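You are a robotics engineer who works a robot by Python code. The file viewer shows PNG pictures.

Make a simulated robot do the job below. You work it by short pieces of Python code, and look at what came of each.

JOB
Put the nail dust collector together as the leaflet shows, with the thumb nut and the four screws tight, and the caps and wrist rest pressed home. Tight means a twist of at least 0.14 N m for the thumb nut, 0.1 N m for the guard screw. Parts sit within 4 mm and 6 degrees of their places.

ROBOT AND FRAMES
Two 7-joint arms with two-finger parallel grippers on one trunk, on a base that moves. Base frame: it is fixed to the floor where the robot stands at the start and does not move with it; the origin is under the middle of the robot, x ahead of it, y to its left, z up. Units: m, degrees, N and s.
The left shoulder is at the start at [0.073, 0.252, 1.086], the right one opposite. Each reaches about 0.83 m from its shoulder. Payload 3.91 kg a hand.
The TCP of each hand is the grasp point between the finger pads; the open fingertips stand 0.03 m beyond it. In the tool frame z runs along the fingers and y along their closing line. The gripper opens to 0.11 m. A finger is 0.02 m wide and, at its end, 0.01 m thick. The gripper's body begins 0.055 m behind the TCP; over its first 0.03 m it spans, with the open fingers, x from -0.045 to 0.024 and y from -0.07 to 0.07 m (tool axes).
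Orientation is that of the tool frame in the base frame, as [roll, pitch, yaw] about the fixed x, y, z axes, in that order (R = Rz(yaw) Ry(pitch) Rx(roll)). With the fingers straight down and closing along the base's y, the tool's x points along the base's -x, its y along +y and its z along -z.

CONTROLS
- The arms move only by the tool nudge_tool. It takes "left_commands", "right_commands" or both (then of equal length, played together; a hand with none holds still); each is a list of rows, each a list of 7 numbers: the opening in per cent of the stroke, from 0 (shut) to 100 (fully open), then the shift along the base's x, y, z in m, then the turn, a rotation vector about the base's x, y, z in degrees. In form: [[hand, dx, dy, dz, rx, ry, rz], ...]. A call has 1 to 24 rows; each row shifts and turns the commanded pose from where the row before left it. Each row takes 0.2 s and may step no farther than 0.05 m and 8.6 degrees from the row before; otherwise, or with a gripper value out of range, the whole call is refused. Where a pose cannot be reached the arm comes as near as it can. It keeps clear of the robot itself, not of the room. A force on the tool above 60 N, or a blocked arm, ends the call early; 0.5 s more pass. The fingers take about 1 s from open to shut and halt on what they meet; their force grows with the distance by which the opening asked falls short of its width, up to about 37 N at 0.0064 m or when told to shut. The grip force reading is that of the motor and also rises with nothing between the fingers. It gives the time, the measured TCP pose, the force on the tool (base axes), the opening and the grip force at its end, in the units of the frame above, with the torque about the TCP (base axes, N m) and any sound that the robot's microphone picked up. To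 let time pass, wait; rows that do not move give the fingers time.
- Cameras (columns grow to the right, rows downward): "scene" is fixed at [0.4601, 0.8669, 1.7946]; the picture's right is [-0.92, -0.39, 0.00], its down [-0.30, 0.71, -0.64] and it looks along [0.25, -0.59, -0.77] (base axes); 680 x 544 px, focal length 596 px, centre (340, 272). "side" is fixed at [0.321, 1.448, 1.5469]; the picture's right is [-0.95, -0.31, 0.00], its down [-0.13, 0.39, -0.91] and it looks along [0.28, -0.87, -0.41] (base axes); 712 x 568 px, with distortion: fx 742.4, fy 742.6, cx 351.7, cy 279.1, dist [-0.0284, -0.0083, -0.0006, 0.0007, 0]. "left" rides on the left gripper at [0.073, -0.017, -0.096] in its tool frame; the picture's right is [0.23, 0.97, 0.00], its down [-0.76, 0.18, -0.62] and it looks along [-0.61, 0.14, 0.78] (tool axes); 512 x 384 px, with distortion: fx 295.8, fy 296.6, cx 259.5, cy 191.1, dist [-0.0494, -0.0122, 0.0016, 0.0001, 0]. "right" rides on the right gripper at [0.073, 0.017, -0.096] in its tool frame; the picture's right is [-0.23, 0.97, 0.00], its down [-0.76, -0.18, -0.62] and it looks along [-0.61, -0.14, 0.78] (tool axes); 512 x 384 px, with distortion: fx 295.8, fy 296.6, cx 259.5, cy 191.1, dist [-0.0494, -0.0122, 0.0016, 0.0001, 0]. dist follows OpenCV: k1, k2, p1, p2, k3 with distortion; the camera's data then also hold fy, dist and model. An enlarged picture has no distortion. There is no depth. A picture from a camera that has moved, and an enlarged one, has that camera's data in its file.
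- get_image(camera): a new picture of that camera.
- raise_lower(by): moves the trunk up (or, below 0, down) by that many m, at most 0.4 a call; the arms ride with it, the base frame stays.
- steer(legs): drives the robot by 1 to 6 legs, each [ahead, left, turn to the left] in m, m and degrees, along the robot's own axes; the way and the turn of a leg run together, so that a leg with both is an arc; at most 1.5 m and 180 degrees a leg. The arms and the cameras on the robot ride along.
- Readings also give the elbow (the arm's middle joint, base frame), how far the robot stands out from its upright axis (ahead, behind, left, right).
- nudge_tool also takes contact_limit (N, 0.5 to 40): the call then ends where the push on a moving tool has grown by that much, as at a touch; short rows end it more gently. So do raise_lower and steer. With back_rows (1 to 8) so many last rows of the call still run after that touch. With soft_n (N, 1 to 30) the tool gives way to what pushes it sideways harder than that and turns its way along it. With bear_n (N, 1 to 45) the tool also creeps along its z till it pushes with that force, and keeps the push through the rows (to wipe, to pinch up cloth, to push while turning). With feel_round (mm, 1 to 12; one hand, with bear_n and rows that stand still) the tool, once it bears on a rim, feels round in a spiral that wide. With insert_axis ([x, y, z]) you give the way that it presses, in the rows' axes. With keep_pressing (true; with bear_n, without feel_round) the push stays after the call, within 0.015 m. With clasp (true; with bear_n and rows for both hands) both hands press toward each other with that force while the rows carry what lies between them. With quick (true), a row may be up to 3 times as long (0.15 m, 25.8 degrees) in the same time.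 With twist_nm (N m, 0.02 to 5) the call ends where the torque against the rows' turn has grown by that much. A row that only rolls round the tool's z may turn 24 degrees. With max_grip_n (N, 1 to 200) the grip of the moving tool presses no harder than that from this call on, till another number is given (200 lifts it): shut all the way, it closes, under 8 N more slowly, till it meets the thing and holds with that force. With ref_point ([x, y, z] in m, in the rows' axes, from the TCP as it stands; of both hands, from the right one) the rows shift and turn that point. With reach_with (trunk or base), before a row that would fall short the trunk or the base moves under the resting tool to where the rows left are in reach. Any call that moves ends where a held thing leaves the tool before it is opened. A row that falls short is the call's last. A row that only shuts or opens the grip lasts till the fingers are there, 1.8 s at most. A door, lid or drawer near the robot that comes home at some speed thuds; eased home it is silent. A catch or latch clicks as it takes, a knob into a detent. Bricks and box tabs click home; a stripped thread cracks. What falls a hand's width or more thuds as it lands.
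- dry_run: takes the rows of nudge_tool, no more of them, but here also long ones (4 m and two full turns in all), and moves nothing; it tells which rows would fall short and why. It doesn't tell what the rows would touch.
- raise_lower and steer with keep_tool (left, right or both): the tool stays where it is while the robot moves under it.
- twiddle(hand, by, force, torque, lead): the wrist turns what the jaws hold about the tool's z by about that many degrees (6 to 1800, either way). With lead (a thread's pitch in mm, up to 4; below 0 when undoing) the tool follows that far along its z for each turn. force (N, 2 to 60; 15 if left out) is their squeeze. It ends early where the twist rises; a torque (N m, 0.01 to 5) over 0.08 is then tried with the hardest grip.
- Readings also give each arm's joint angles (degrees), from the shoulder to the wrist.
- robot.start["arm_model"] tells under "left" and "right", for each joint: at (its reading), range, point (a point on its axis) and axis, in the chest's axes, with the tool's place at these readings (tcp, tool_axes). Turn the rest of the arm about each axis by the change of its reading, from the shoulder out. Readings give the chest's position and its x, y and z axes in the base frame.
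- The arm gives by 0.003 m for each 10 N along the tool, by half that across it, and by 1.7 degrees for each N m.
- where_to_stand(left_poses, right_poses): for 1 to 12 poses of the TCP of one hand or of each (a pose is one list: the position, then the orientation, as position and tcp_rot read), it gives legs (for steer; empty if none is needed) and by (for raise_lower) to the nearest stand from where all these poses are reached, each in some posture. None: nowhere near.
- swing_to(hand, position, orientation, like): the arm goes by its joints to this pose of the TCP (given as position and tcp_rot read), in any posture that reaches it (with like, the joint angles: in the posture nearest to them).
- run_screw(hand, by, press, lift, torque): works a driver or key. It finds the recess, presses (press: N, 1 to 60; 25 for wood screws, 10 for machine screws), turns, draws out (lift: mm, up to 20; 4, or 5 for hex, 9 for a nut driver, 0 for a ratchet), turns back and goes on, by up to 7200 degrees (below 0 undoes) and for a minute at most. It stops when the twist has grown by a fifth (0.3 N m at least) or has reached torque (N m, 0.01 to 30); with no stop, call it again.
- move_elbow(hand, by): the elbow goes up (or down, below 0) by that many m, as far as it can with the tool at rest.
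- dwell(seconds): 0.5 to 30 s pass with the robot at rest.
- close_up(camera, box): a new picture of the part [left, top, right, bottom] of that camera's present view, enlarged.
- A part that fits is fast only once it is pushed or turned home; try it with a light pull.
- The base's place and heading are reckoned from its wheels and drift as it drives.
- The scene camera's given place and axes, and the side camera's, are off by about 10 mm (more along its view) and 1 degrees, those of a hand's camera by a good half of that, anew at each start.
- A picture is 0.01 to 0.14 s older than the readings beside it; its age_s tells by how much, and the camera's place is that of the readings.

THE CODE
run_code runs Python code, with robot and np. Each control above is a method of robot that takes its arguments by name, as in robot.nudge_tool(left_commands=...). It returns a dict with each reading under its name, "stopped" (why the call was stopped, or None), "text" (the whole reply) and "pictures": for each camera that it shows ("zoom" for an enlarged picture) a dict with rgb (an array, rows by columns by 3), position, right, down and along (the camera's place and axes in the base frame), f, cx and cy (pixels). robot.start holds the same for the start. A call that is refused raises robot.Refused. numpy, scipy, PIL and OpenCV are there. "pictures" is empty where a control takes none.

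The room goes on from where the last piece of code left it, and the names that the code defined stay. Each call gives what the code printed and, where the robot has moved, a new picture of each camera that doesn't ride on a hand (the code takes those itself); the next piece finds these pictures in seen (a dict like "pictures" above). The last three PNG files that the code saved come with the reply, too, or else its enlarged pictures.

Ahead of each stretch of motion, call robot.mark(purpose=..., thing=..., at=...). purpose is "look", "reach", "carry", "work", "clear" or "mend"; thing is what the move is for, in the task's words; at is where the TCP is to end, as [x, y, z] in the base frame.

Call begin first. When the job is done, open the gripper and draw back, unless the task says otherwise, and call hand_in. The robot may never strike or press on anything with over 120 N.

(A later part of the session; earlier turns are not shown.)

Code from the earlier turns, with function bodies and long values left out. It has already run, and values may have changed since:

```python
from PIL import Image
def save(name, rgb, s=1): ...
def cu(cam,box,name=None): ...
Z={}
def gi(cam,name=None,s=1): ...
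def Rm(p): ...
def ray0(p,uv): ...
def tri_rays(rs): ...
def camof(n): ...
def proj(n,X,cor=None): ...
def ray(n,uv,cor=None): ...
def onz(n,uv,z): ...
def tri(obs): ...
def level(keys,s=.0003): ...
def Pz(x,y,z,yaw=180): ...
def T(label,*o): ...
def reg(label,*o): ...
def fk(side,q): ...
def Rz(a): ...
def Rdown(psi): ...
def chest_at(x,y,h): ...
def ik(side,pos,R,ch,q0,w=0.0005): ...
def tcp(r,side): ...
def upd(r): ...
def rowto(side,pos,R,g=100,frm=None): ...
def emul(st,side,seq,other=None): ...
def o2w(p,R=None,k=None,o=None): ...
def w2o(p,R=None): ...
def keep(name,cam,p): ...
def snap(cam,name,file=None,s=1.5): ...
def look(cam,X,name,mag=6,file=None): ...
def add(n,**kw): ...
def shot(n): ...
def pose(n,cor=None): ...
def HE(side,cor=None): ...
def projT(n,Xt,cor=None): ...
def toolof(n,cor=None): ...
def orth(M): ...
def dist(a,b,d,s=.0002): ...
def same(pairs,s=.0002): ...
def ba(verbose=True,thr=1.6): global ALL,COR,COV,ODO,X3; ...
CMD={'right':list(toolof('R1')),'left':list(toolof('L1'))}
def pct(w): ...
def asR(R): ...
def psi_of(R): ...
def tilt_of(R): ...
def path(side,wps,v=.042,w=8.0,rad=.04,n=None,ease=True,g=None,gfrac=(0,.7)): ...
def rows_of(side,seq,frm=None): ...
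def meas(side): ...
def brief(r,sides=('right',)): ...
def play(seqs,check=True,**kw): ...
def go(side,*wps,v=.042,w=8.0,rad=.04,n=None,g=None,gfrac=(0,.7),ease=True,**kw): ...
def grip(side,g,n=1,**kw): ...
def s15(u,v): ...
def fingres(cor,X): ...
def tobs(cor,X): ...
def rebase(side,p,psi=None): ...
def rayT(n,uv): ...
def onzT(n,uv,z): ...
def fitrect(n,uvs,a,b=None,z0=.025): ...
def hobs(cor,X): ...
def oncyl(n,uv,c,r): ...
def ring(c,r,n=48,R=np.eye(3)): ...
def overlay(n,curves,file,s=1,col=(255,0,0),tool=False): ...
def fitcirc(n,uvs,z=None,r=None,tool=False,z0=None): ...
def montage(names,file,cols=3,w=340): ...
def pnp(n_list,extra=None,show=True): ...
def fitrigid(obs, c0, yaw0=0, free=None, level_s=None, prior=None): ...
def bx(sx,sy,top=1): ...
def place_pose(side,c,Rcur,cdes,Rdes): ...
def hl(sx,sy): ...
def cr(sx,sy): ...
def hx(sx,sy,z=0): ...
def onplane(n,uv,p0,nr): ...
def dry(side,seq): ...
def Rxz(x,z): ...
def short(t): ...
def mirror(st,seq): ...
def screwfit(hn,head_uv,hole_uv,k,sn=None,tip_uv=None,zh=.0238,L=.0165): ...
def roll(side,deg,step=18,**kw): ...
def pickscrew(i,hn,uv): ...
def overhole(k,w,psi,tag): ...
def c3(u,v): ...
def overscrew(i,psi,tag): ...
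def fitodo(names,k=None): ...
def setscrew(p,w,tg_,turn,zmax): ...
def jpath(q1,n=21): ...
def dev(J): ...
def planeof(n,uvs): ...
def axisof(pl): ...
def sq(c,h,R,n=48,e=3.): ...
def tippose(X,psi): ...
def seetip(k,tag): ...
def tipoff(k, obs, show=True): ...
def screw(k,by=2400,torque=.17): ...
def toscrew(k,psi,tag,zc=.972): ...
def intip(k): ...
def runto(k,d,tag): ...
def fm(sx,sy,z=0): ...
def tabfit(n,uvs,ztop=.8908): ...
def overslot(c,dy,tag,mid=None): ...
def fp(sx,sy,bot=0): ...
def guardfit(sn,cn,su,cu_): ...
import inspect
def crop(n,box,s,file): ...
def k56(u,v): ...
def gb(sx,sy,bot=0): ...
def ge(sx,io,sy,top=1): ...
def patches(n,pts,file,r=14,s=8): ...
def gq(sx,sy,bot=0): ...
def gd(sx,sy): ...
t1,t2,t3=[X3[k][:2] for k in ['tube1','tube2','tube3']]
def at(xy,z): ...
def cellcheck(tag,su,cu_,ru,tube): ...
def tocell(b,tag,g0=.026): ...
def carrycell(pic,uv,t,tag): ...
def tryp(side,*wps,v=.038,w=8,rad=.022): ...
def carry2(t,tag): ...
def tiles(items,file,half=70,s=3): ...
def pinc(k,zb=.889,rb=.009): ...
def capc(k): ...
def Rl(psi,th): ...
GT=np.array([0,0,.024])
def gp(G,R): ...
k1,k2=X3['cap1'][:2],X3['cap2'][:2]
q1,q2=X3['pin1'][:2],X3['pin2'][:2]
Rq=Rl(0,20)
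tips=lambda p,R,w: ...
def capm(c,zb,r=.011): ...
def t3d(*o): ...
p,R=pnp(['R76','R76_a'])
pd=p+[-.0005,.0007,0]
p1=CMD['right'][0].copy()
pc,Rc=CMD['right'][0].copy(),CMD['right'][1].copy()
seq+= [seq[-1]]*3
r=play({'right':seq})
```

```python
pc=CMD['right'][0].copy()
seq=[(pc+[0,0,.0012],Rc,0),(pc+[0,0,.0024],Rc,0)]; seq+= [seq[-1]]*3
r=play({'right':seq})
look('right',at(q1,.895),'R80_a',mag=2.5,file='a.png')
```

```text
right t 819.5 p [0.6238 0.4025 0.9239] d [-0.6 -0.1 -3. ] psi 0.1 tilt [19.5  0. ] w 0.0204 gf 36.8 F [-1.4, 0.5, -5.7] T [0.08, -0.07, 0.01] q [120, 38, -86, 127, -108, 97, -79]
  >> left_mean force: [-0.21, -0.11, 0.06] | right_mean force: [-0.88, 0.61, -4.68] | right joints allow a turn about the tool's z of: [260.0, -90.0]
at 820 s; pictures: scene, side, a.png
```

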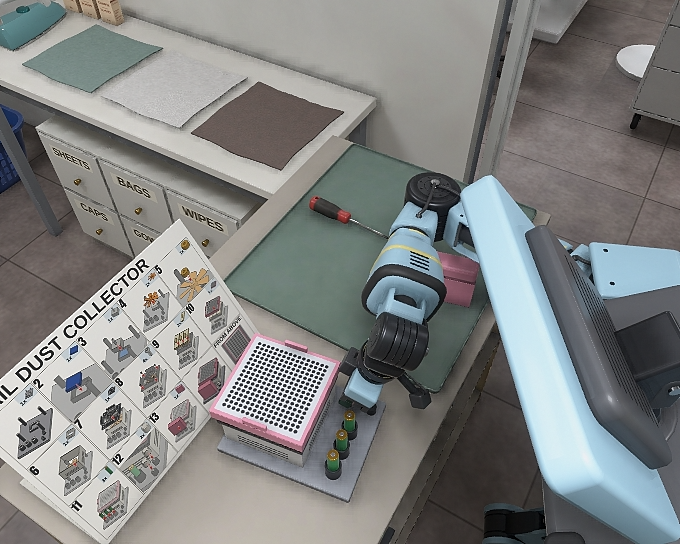

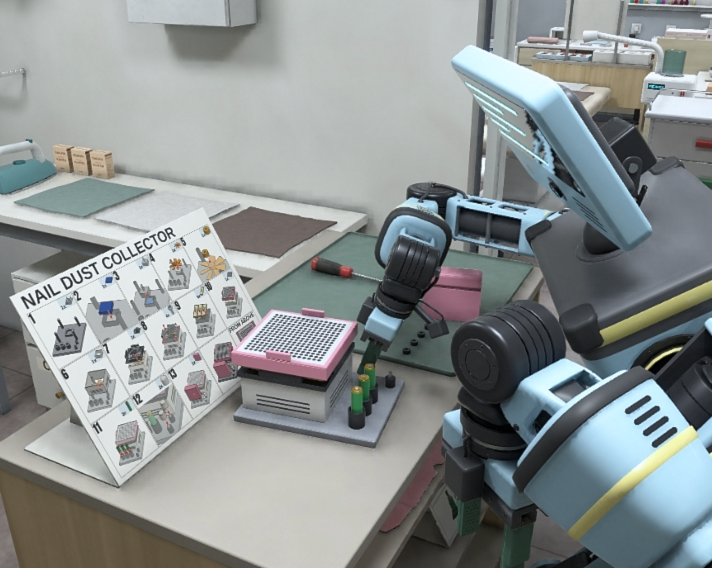

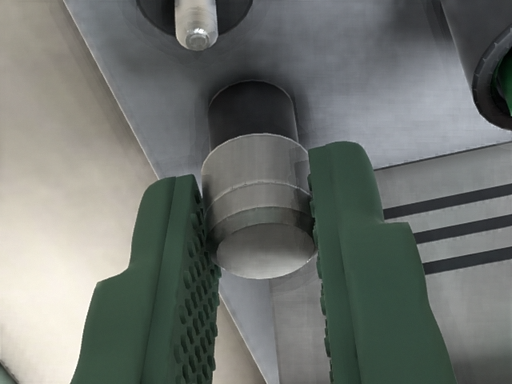

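```python
Rp2=Rl(-62,20)
wps=[gp(at(q1,.94),Rq),gp([.64,.33,.945],Rq),gp([.70,.12,.955],Rl(-30,20)),gp(at(k2,.93),Rp2),gp(at(k2,.897),Rp2)]
print(tryp('right',*wps))
print(dry('right',wps+[gp(at(k2,.876),Rp2),gp(at(k2,.92),Rp2),gp([.70,.12,.955],Rl(-30,20)),gp([.60,.335,.94],Rq),gp(at(q2,.935),Rq),gp(at(q2,.893),Rq)]))
robot.mark(purpose='clear',thing='cap',at=w2o(gp(at(q1,.94),Rq)[0]).tolist())
grip('right',pct(.03))
robot.mark(purpose='reach',thing='cap',at=w2o(gp(at(k2,.876),Rp2)[0]).tolist())
go('right',*wps,rad=.022,g=pct(.036),gfrac=(.35,.75))
snap('right','R81','a.png'); look('side',at(k2,.89),'S81',mag=6,file='b.png'); look('scene',at(q1,.90),'C81',mag=6,file='c.png')
```

```text
(19, 'every row is in reach')
every row is in reach
right t 820.5 p [0.6239 0.4026 0.9242] d [-0.5 -0.  -2.7] psi -0.0 tilt [19.6  0.3] w 0.03 gf 0.0 F [-1.0, -0.1, 0.6] T [-0.01, -0.01, -0.03] q [120, 38, -86, 127, -108, 97, -79]
  >> left_mean force: [0.35, -0.13, -0.07] | right_mean force: [-0.77, 0.28, -0.41] | right joints allow a turn about the tool's z of: [260.0, -90.0]
right t 824.4 p [ 0.6557 -0.1734  0.9193] d [-0.4  3.2 -0.3] psi -61.8 tilt [  9.3 -17.1] w 0.0364 gf 0.0 F [-0.7, -0.4, 0.4] T [0.01, -0.04, -0.01] q [120, 103, -88, 96, -108, 85, -110]
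  >> right joints allow a turn about the tool's z of: [280.0, -60.0]
at 824 s; pictures: scene, side, a.png, b.png, c.png
```

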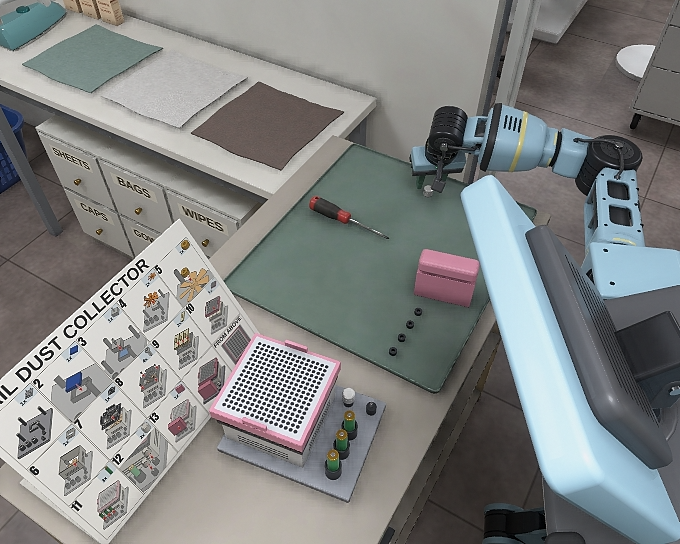

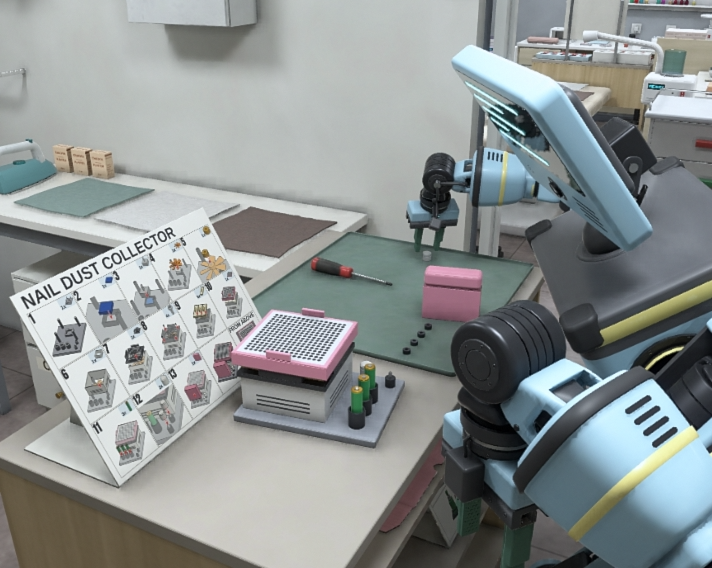

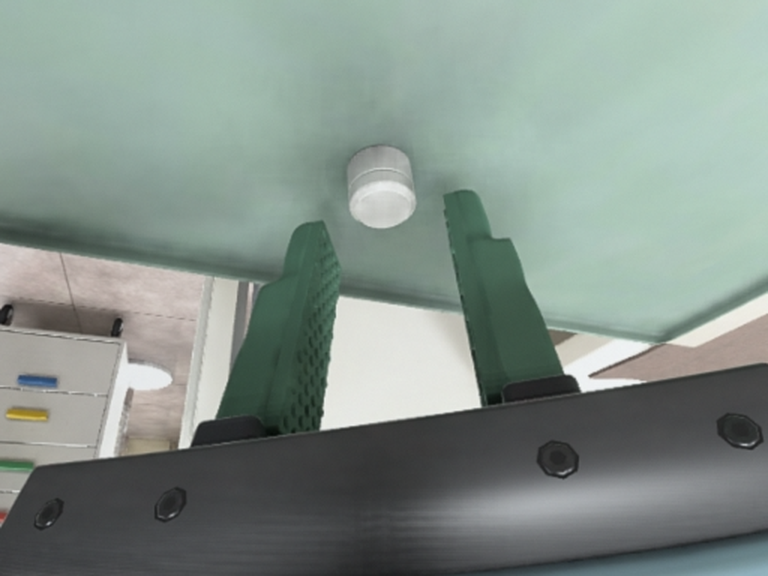

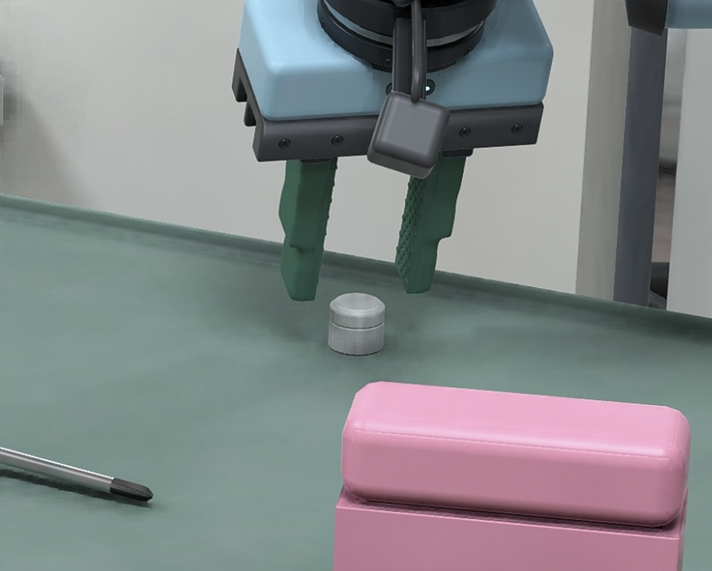

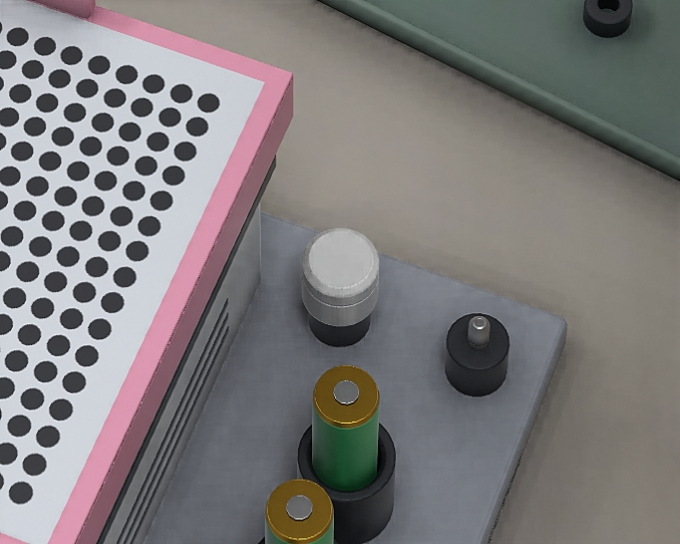

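```python
p,R=toolof('R81'); c=onz('R81',s15(382.5,208),.882); print(p+R@GT,c)
assert np.linalg.norm((p+R@GT-c)[:2])<.004
rebase('right',p); Rc=CMD['right'][1]
r=go('right',gp(at(c,.889),Rc),gp(at(c,.876),Rc),v=.007,g=pct(.031),contact_limit=3)
assert not r['stopped']
r=grip('right',0,max_grip_n=200)
snap('right','R82')
robot.mark(purpose='carry',thing='cap',at=w2o(gp(at(q2,.901),Rq)[0]).tolist())
r=go('right',gp(at(c,.92),Rc),gp([.70,.12,.955],Rl(-30,20)),gp([.60,.335,.94],Rq),gp(at(q2,.935),Rq),gp(at(q2,.916),Rq),rad=.025,v=.036)
snap('right','R83','a.png');look('right',at(q2,.90),'R83_a',mag=2.5);look('side',at(q2,.915),'S83',mag=6,file='b.png');look('scene',at(q2,.915),'C83',mag=6)
p,R=toolof('R83'); G=p+R@GT; print(G)
overlay('R83_a',capm(G,G[2]-.0115)+pinc('pin2',.8893)+[ring(X3['tube1'],.0135)],'c.png',s=2)
```

```text
[ 0.6602 -0.1836  0.8974] [ 0.6596 -0.185   0.882 ]
right t 825.8 p [ 0.6554 -0.1766  0.8982] d [-0.3  1.2 -0.4] psi -61.8 tilt [  9.3 -17.1] w 0.0316 gf 0.0 F [0.1, 1.1, 0.1] T [-0.02, -0.03, -0.02] q [118, 103, -90, 96, -108, 81, -109]
  >> right joints allow a turn about the tool's z of: [280.0, -60.0]
right t 826.3 p [ 0.6553 -0.1767  0.8982] d [-0.4  1.1 -0.4] psi -61.8 tilt [  9.3 -17.1] w 0.0202 gf 37.2 F [0.6, 0.1, -0.1] T [0.03, 0.03, 0.01] q [118, 103, -90, 96, -108, 81, -109]
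  >> left_mean force: [-0.02, 0.09, 0.07] | right_mean force: [0.08, 0.18, -0.18] | right joints allow a turn about the tool's z of: [280.0, -60.0]
right t 830.7 p [0.5843 0.4027 0.938 ] d [ 0.9  1.2 -0.6] psi -0.1 tilt [19.7  0.2] w 0.0202 gf 36.7 F [-1.4, -0.3, 0.0] T [-0.02, 0.03, 0.02] q [123, 36, -85, 133, -104, 100, -71]
  >> right joints allow a turn about the tool's z of: [240.0, -100.0]
[0.5929 0.4028 0.9168]
at 831 s; pictures: scene, side, a.png, b.png, c.png
```

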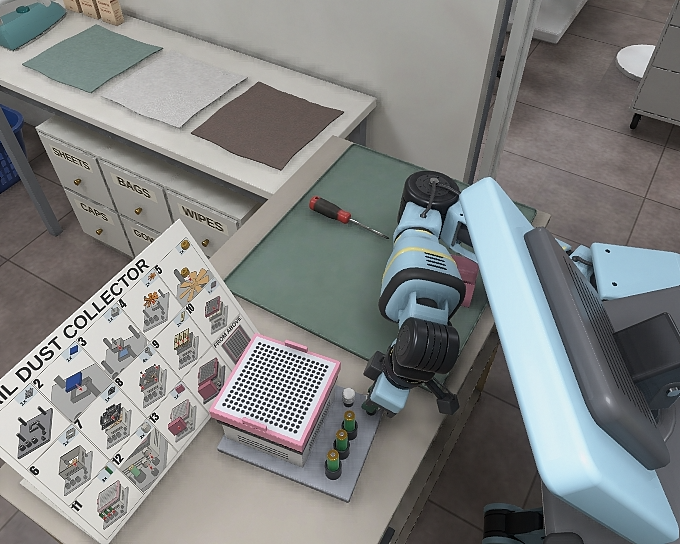

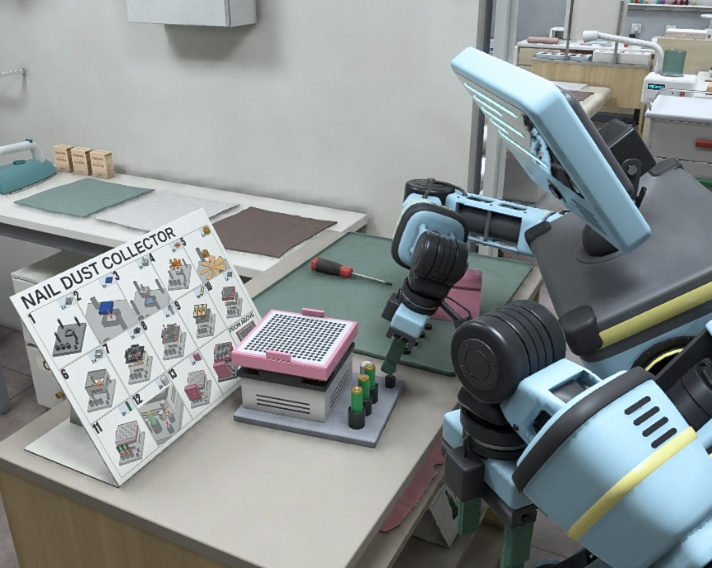

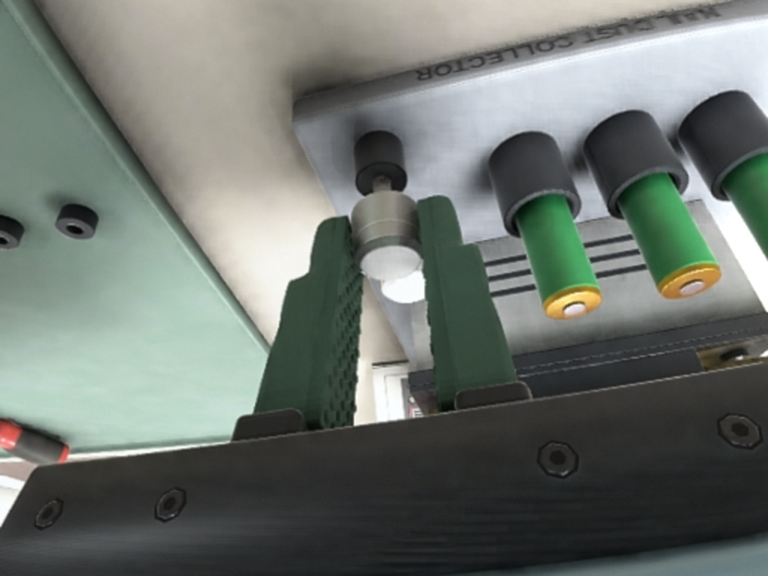

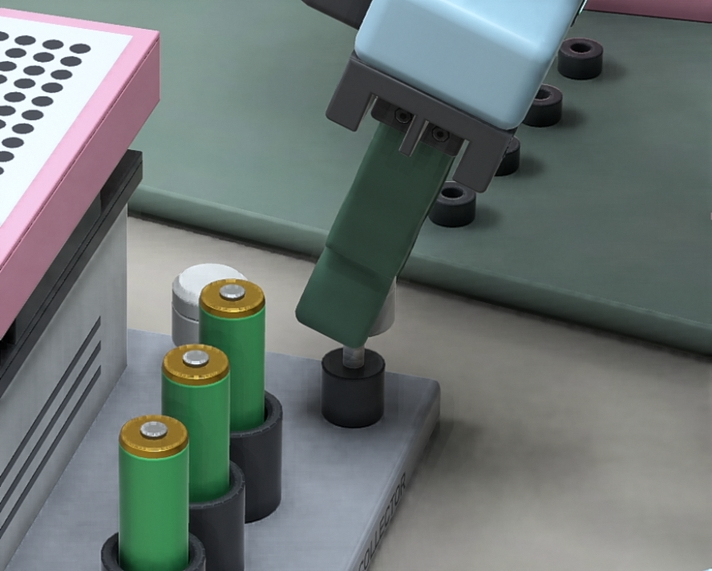

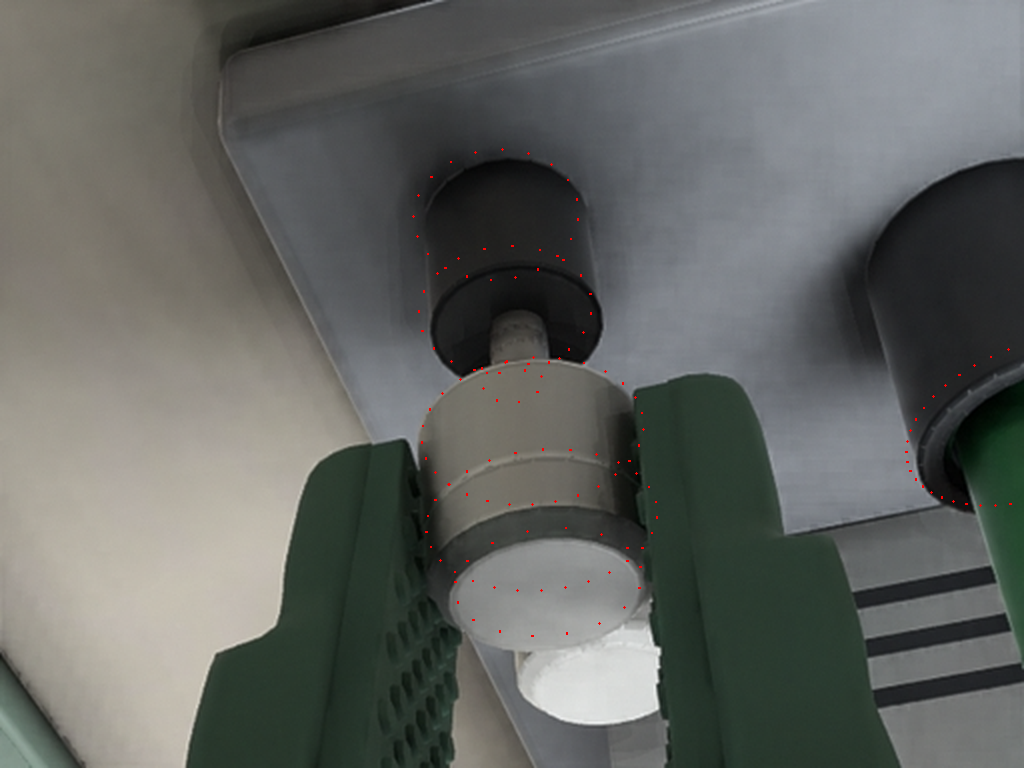

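```python
ub=proj('R83_a',X3['boss2'])+[6,8]
add('R83',ct1=s15(575,310),ct2=s15(693,288)); add('R83_a',boss2=tuple(ub))
p,R=pnp(['R83','R83_a']); G=p+R@GT; print('G',G,'pin',X3['pin2'])
tiles([('S83',at(G,G[2]-.012),capm(G,G[2]-.0115)+pinc('pin2',.8893)),('C83',at(G,G[2]-.01),capm(G,G[2]-.0115)+pinc('pin2',.8893))],'b.png',half=65,s=4)
overlay('R83_a',capm(G,G[2]-.0115)+pinc('pin2',.8893)+[ring(X3['tube1'],.0135)],'c.png',s=2)
```

```text
res [-0.9 -0.8  0.6  0.3 -0.3 -0.3 -0.2  0.8 -0.3 -1.5 -1.  -1.6] 
tool [0.5835 0.402  0.938 ] psi -0.12 [19.75 -0.08] vs cmd [ 0.1  0.5 -0.5]
G [0.5918 0.402  0.9155] pin [0.5916 0.4015 0.9005]
at 831 s; pictures: b.png, c.png
```

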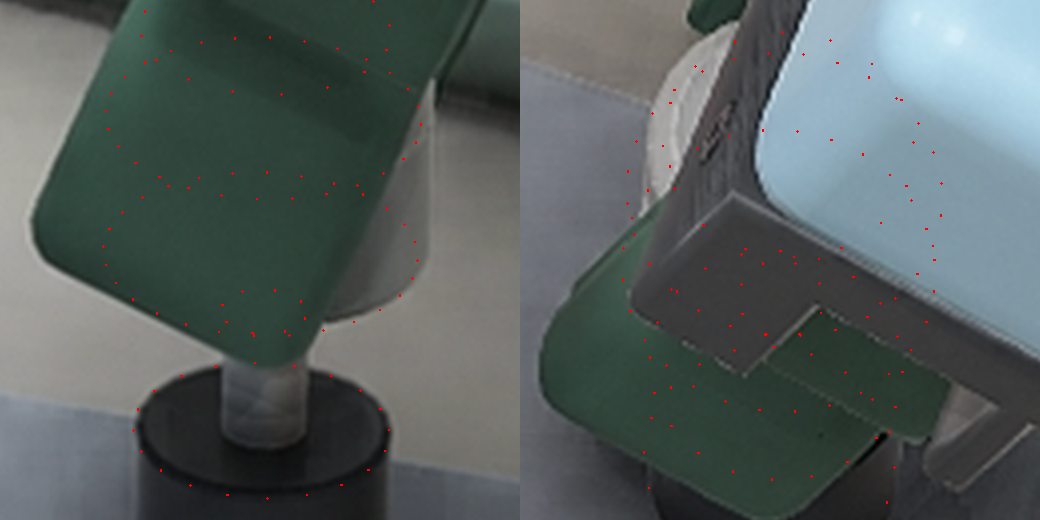

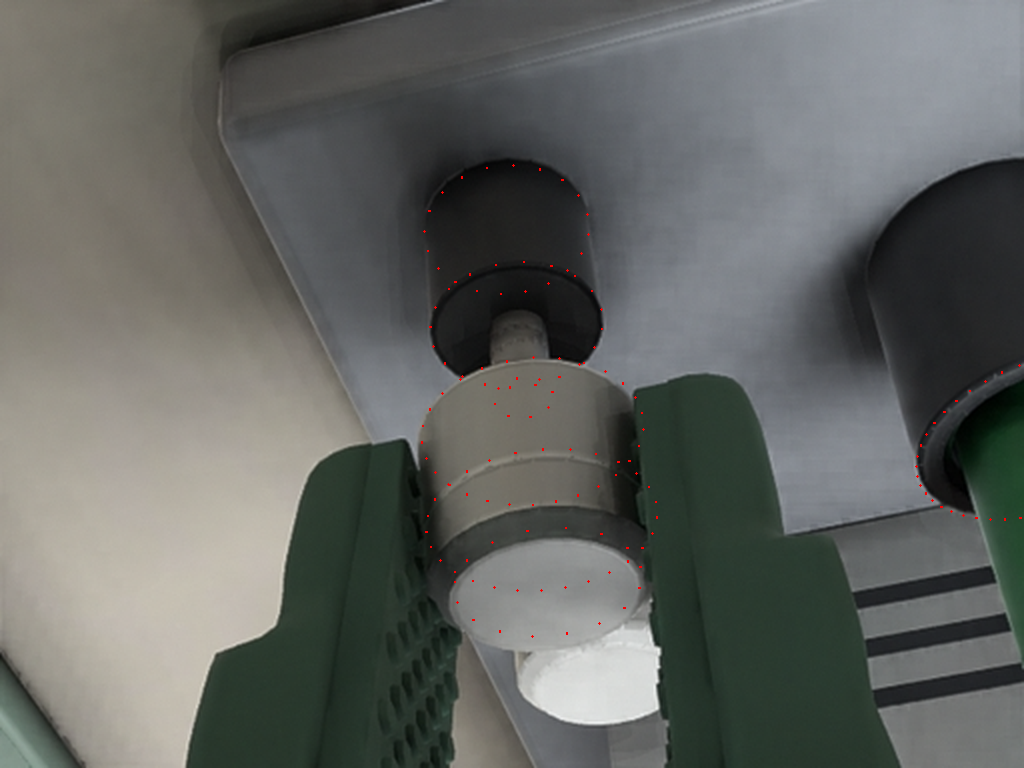

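```python
rebase('right',p)
pd=p+[.0006,-.0002,0]
r=go('right',(pd+[0,0,-.002],),(pd+[0,0,-.017],),v=.0025,contact_limit=5)
dz=(CMD['right'][0]-pd)*1e3; print(dz)
look('side',at(q2,.915),'S84',mag=6,file='b.png')
if dz[2]<-10:
    robot.mark(purpose='work',thing='cap',at=w2o(pd+[0,0,-.0155]).tolist())
    p1=CMD['right'][0].copy()
    r=go('right',(p1+[.001,0,-.010],),v=.0015,contact_limit=22)
    print((CMD['right'][0]-p1)*1e3, (meas('right')[0]-p1)*1e3)
    look('right',at(q2,.895),'R85_a',mag=2.5,file='a.png');look('side',at(q2,.915),'S85',mag=6,file='c.png')
```

```text
right t 833.1 p [0.5847 0.4027 0.9236] d [0. 0. 0.] psi -0.1 tilt [19.7  0.1] w 0.0202 gf 37.3 F [0.5, -0.5, 0.2] T [0.03, 0.01, -0.01] q [122, 36, -86, 133, -106, 100, -71]
  >> right joints allow a turn about the tool's z of: [250.0, -100.0] | stopped in row 9 (right hand): the force on the tool changed by as much as was asked; the commanded pose now lies on the row's line, as far along as the tool got
[  0.6126   0.822  -14.4162]
right t 835.0 p [0.5828 0.4027 0.923 ] d [-2.9  0.1  9.4] psi -0.0 tilt [20.1  0.3] w 0.0202 gf 37.0 F [-2.6, -2.0, 20.4] T [-0.01, 0.04, 0.0] q [121, 36, -86, 134, -107, 100, -71]
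  >> right joints allow a turn about the tool's z of: [250.0, -100.0] | heard: snap
[  1.   0. -10.] [-1.9008  0.084  -0.6   ]
at 835 s; pictures: scene, side, b.png, a.png, c.png
```

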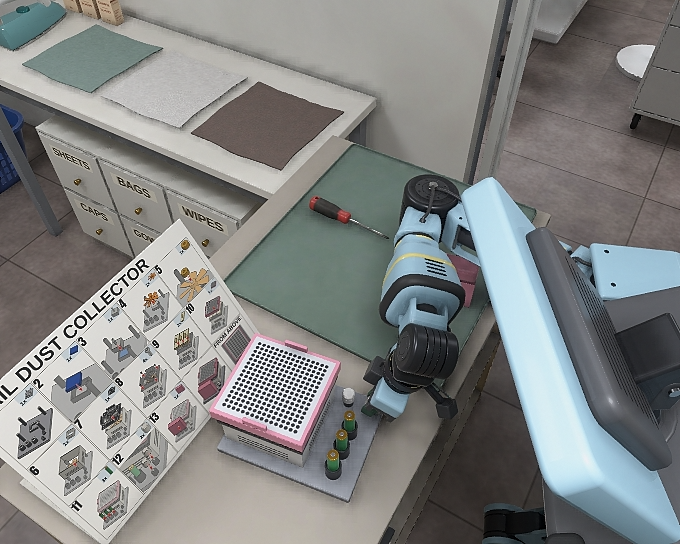

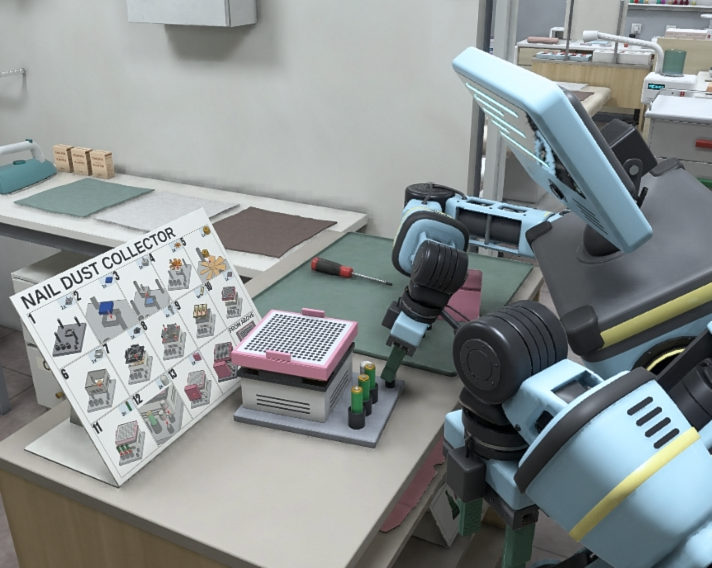

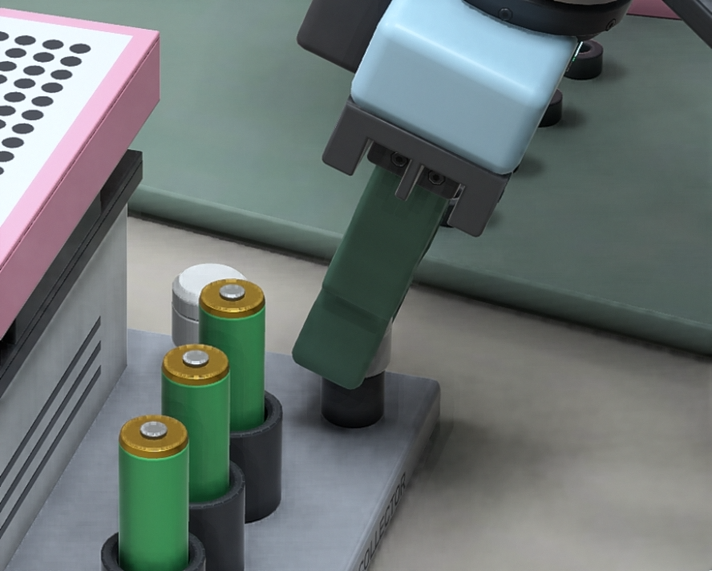

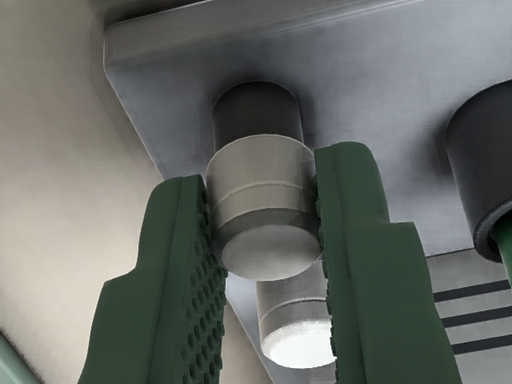

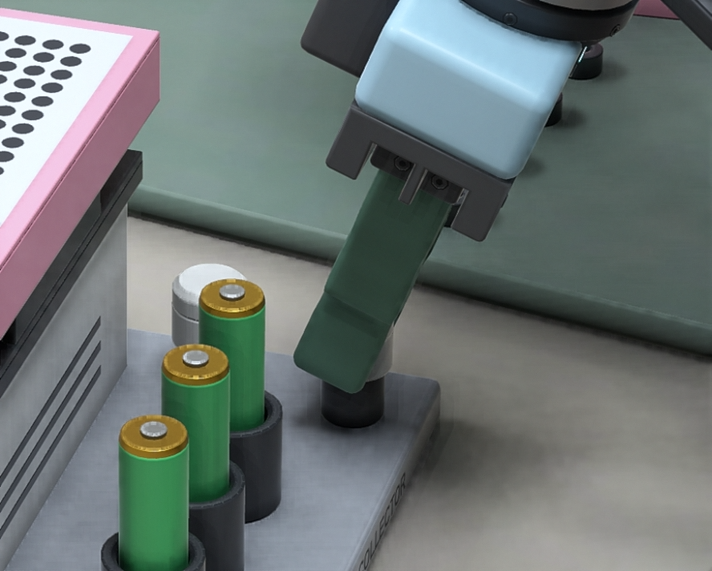

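```python
pc,Rc=CMD['right'][0].copy(),CMD['right'][1].copy()
seq=path('right',[(pc+[-.001,0,.0106],)],.003,8,.04,None,True,None,(0,.7)); seq+= [seq[-1]]*3
r=play({'right':seq})
look('side',at(q2,.915),'S86',mag=6,file='c.png')
cu('scene',[215,318,262,372],'a.png'); cu('side',[205,335,265,395],'b.png')
```

```text
right t 836.7 p [0.5831 0.4027 0.9231] d [-1.6  0.1 -1.1] psi -0.0 tilt [19.7  0.4] w 0.0205 gf 37.3 F [-0.4, 0.5, -4.1] T [0.13, -0.02, 0.07] q [121, 36, -86, 134, -106, 100, -71]
  >> left_mean force: [-0.04, 0.17, -0.08] | right_mean force: [-0.24, 0.35, -3.49] | right joints allow a turn about the tool's z of: [240.0, -100.0]
at 837 s; pictures: scene, side, c.png, a.png, b.png
```

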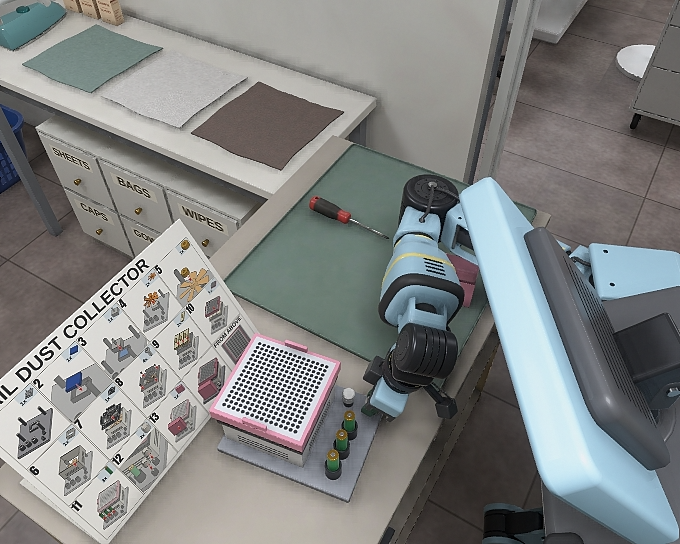

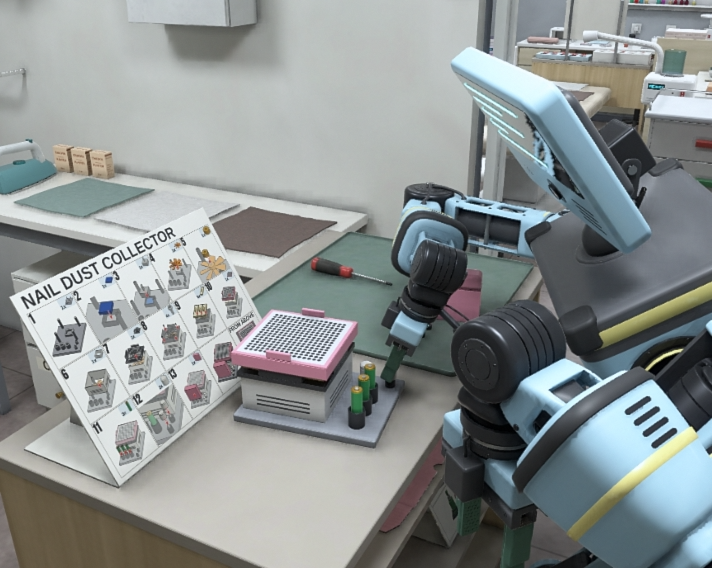

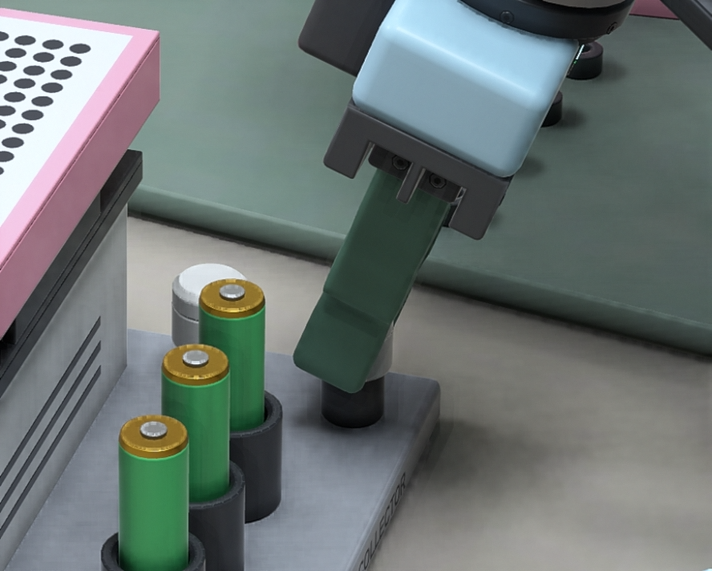

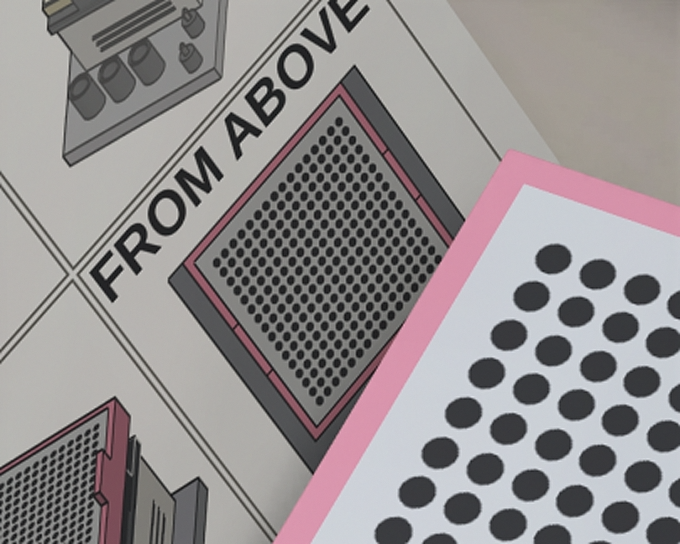

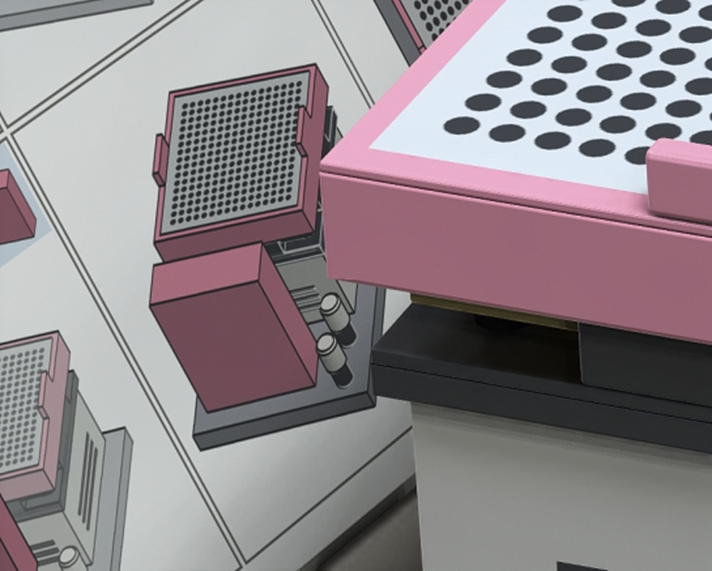

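```python
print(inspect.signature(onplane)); 
p,R=toolof('R83'); 
def rayT(n,uv,x0):
    a,b=onz(n,uv,.95),onz(n,uv,.90); p,R=toolof(n); a=R.T@(a-p); b=R.T@(b-p); t=(x0-a[0])/(b[0]-a[0]); return a+t*(b-a)
for uv in [(318,226),(310,272),(287,283),(275,340),(255,410),(232,440),(452,203),(462,245),(480,246),(492,300),(515,380),(530,385),(419,201)]:
    print(uv,(rayT('R83',s15(*uv),.010)*1e3).round(1),(rayT('R83',s15(*uv),.008)*1e3).round(1))
def wb(sx,sy,top=0): return lambda s:[sx*s[0],sy*s[1],s[2]*top]
obs=[('sc_3',wb(1,1),(149,471)),('sc_3',wb(-1,1),(378,524)),('sc_3',wb(1,1,1),(163,377)),('sc_3',wb(-1,1,1),(401,432)),
('S56',wb(1,1),(190,556)),('S56',wb(1,1,1),k56(92,400)),('S56',wb(-1,1,1),k56(665,451)),('R0_b',wb(-1,-1),s15(352,40)),('R11',wb(1,-1),s15(172,6)),('C56',wb(1,1),(170,489)),('C56',wb(1,1,1),(186,387)),('C56',wb(-1,1,1),(444,446))]
cW,RW,sW=fitrigid(obs,np.array([.546,.096,.8648]),yaw0=4.6,free=[.0565,.02,.075],level_s=.02)
crop('R56',(0,0,400,220),2,'a.png')
im=Image.fromarray(Z['B_wr']['rgb'].astype(np.uint8)); im.save('b.png'); Image.fromarray(Z['A_wr']['rgb'].astype(np.uint8)).save('c.png')
```

```text
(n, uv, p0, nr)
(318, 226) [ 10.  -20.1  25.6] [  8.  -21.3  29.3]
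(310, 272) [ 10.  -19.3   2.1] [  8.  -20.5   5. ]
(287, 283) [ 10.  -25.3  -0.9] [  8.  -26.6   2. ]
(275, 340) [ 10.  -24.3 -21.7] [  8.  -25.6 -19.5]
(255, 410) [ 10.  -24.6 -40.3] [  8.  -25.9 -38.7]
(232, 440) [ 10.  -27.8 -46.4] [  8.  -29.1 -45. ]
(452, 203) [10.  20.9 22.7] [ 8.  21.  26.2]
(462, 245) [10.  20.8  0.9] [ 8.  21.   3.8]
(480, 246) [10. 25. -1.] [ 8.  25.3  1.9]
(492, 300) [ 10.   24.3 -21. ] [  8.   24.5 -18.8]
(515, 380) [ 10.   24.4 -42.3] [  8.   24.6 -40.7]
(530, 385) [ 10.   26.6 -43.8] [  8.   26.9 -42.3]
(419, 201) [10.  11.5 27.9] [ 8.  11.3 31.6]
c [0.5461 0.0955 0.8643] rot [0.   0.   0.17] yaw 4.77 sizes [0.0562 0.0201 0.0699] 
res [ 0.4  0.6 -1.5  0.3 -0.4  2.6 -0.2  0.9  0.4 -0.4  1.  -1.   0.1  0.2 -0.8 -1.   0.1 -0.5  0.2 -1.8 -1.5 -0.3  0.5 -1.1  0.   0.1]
at 837 s; pictures: a.png, b.png, c.png
```

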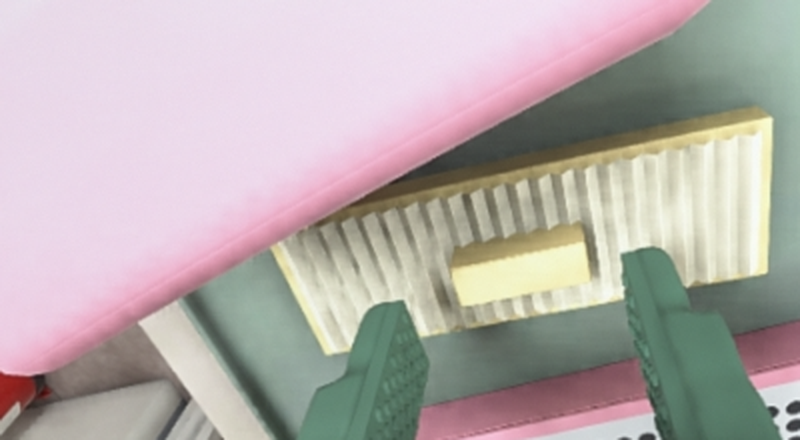

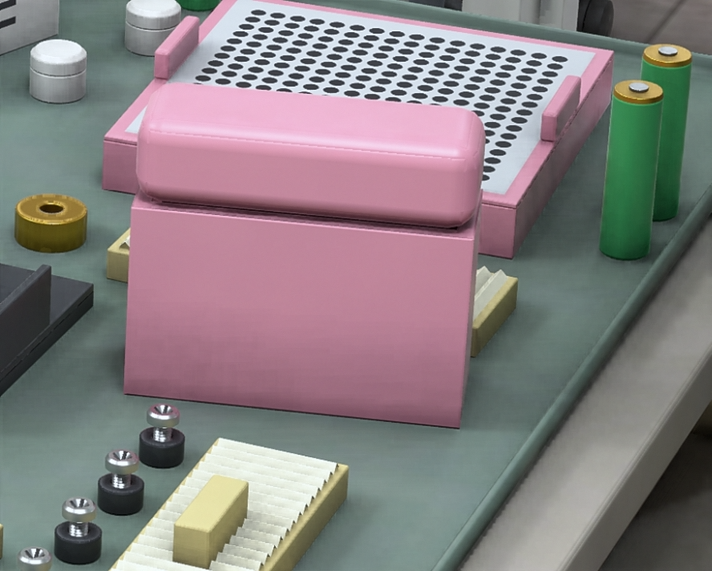

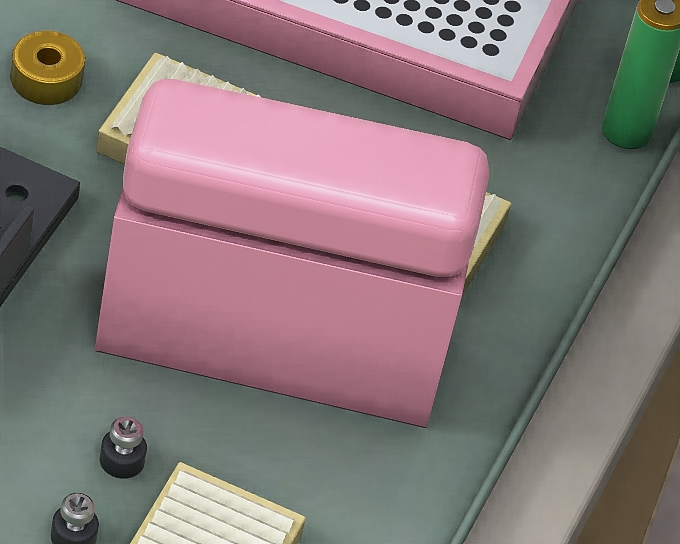

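```python
yW=4.77; w0=cW[:2]
wps=[gp(at(q2,.945),Rq),([.575,.22,1.015],yW),(at(w0,1.015),yW),(at(w0,1.003),yW)]
print(tryp('right',*wps))
d=dry('right',wps+[(at(w0,.945),yW),(at(w0,.975),yW),([.60,.25,1.02],-40),([.606,.39,1.035],-88),(at(t2,1.035),-90),(at(t2,.945),-90)]); print(d)
if 'every row' in d:
    robot.mark(purpose='clear',thing='cap',at=w2o(wps[0][0]).tolist())
    grip('right',pct(.03))
    robot.mark(purpose='reach',thing='wrist rest',at=w2o(at(w0,.945)).tolist())
    go('right',*wps,rad=.022,v=.036,g=pct(.06),gfrac=(.3,.85))
    snap('right','R87','a.png'); look('side',at(w0,.95),'S87',mag=5,file='b.png'); look('scene',at(q2,.90),'C87',mag=6,file='c.png')
```

```text
(11, 'every row is in reach')
every row is in reach
right t 837.3 p [0.5843 0.4043 0.9245] d [-0.4  1.6  0.3] psi -0.0 tilt [19.8  0.4] w 0.0301 gf 0.0 F [-0.6, -0.2, -0.9] T [-0.02, 0.0, 0.01] q [121, 36, -86, 134, -106, 100, -71]
  >> left_mean force: [0.31, 0.1, 0.12] | right_mean force: [0.05, 0.24, -1.83] | right joints allow a turn about the tool's z of: [240.0, -100.0]
right t 840.1 p [0.545  0.0964 1.004 ] d [-1.1  0.9  1. ] psi 5.1 tilt [-0.1 -0. ] w 0.0593 gf 0.1 F [0.4, -0.1, 0.1] T [0.03, -0.01, 0.02] q [126, 96, -70, 134, -72, 108, -131]
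  >> right joints allow a turn about the tool's z of: [300.0, -40.0]
at 840 s; pictures: scene, side, a.png, b.png, c.png
```

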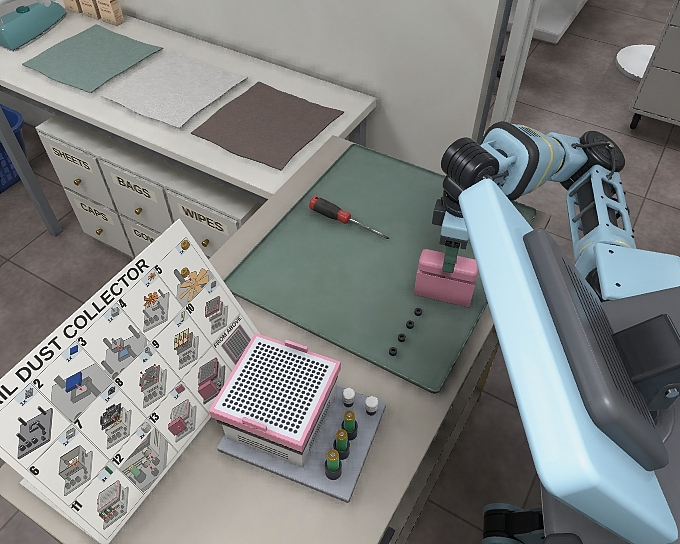

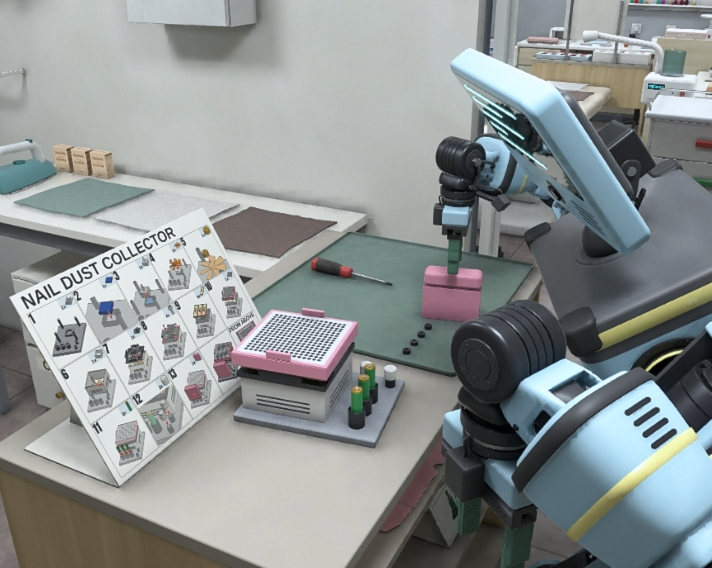

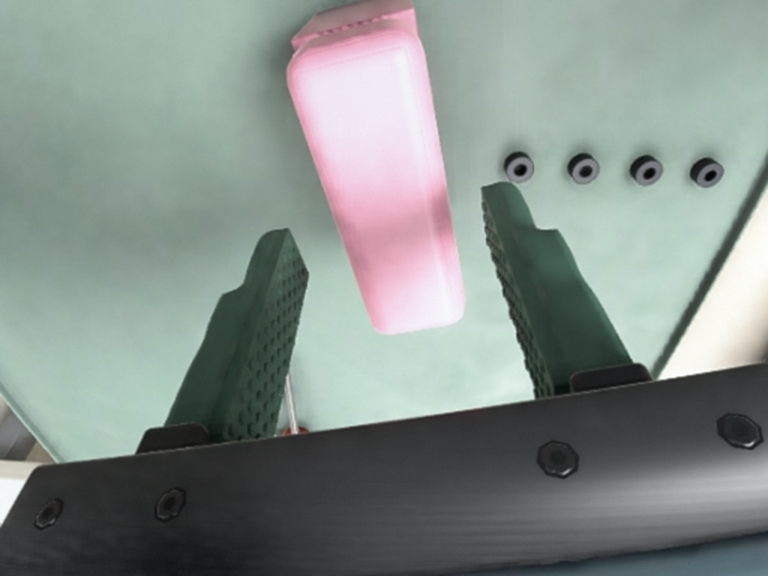

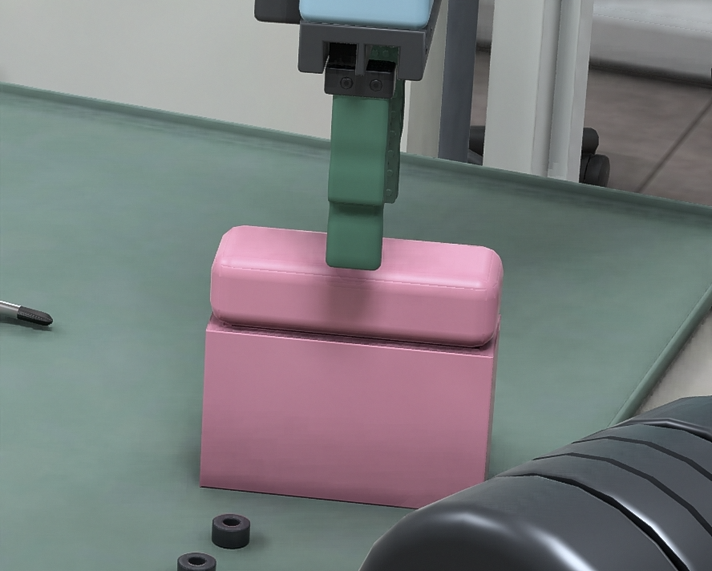

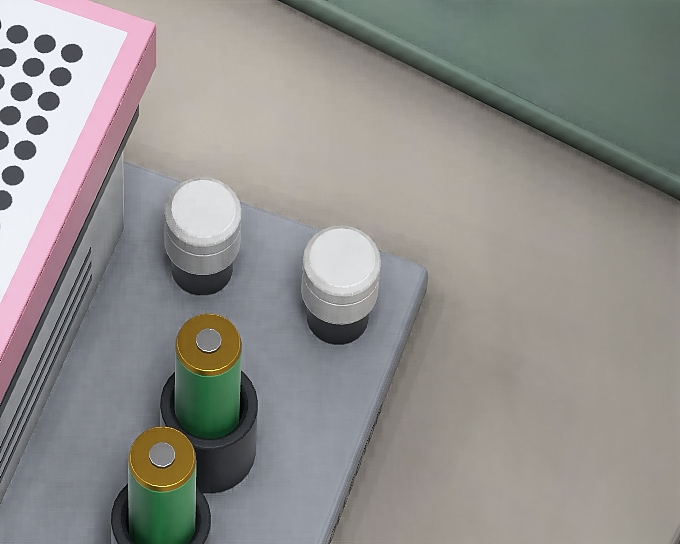

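```python
p,R=toolof('R87'); A=np.array([onz('R87',s15(*uv),.9342) for uv in [(291,41),(414,9)]]); print(p,psi_of(R),A,np.linalg.norm(A[0]-A[1]))
cc=A.mean(0)+RW@[sW[0],0,0]; print(cc,cW)
def wedges(c,R,s):
    E=[]
    for z in (0,s[2]):
        for a,b in [((1,1),(-1,1)),((-1,1),(-1,-1)),((-1,-1),(1,-1)),((1,-1),(1,1))]:
            E.append(np.array([c+R@[s[0]*(a[0]+(b[0]-a[0])*t),s[1]*(a[1]+(b[1]-a[1])*t),z] for t in np.linspace(0,1,12)]))
    return E
overlay('R87',wedges(cW,RW,sW),'a.png',s=2); overlay('S87',wedges(cW,RW,sW)+tips(p,R,.0593),'b.png')
```

```text
[0.5458 0.0953 1.0029] 4.982614264106646 [[0.4926 0.0707 0.9342]
 [0.4893 0.1114 0.9342]] 0.040775308385158644
[0.547  0.0957 0.9342] [0.5461 0.0955 0.8643]
at 840 s; pictures: a.png, b.png
```

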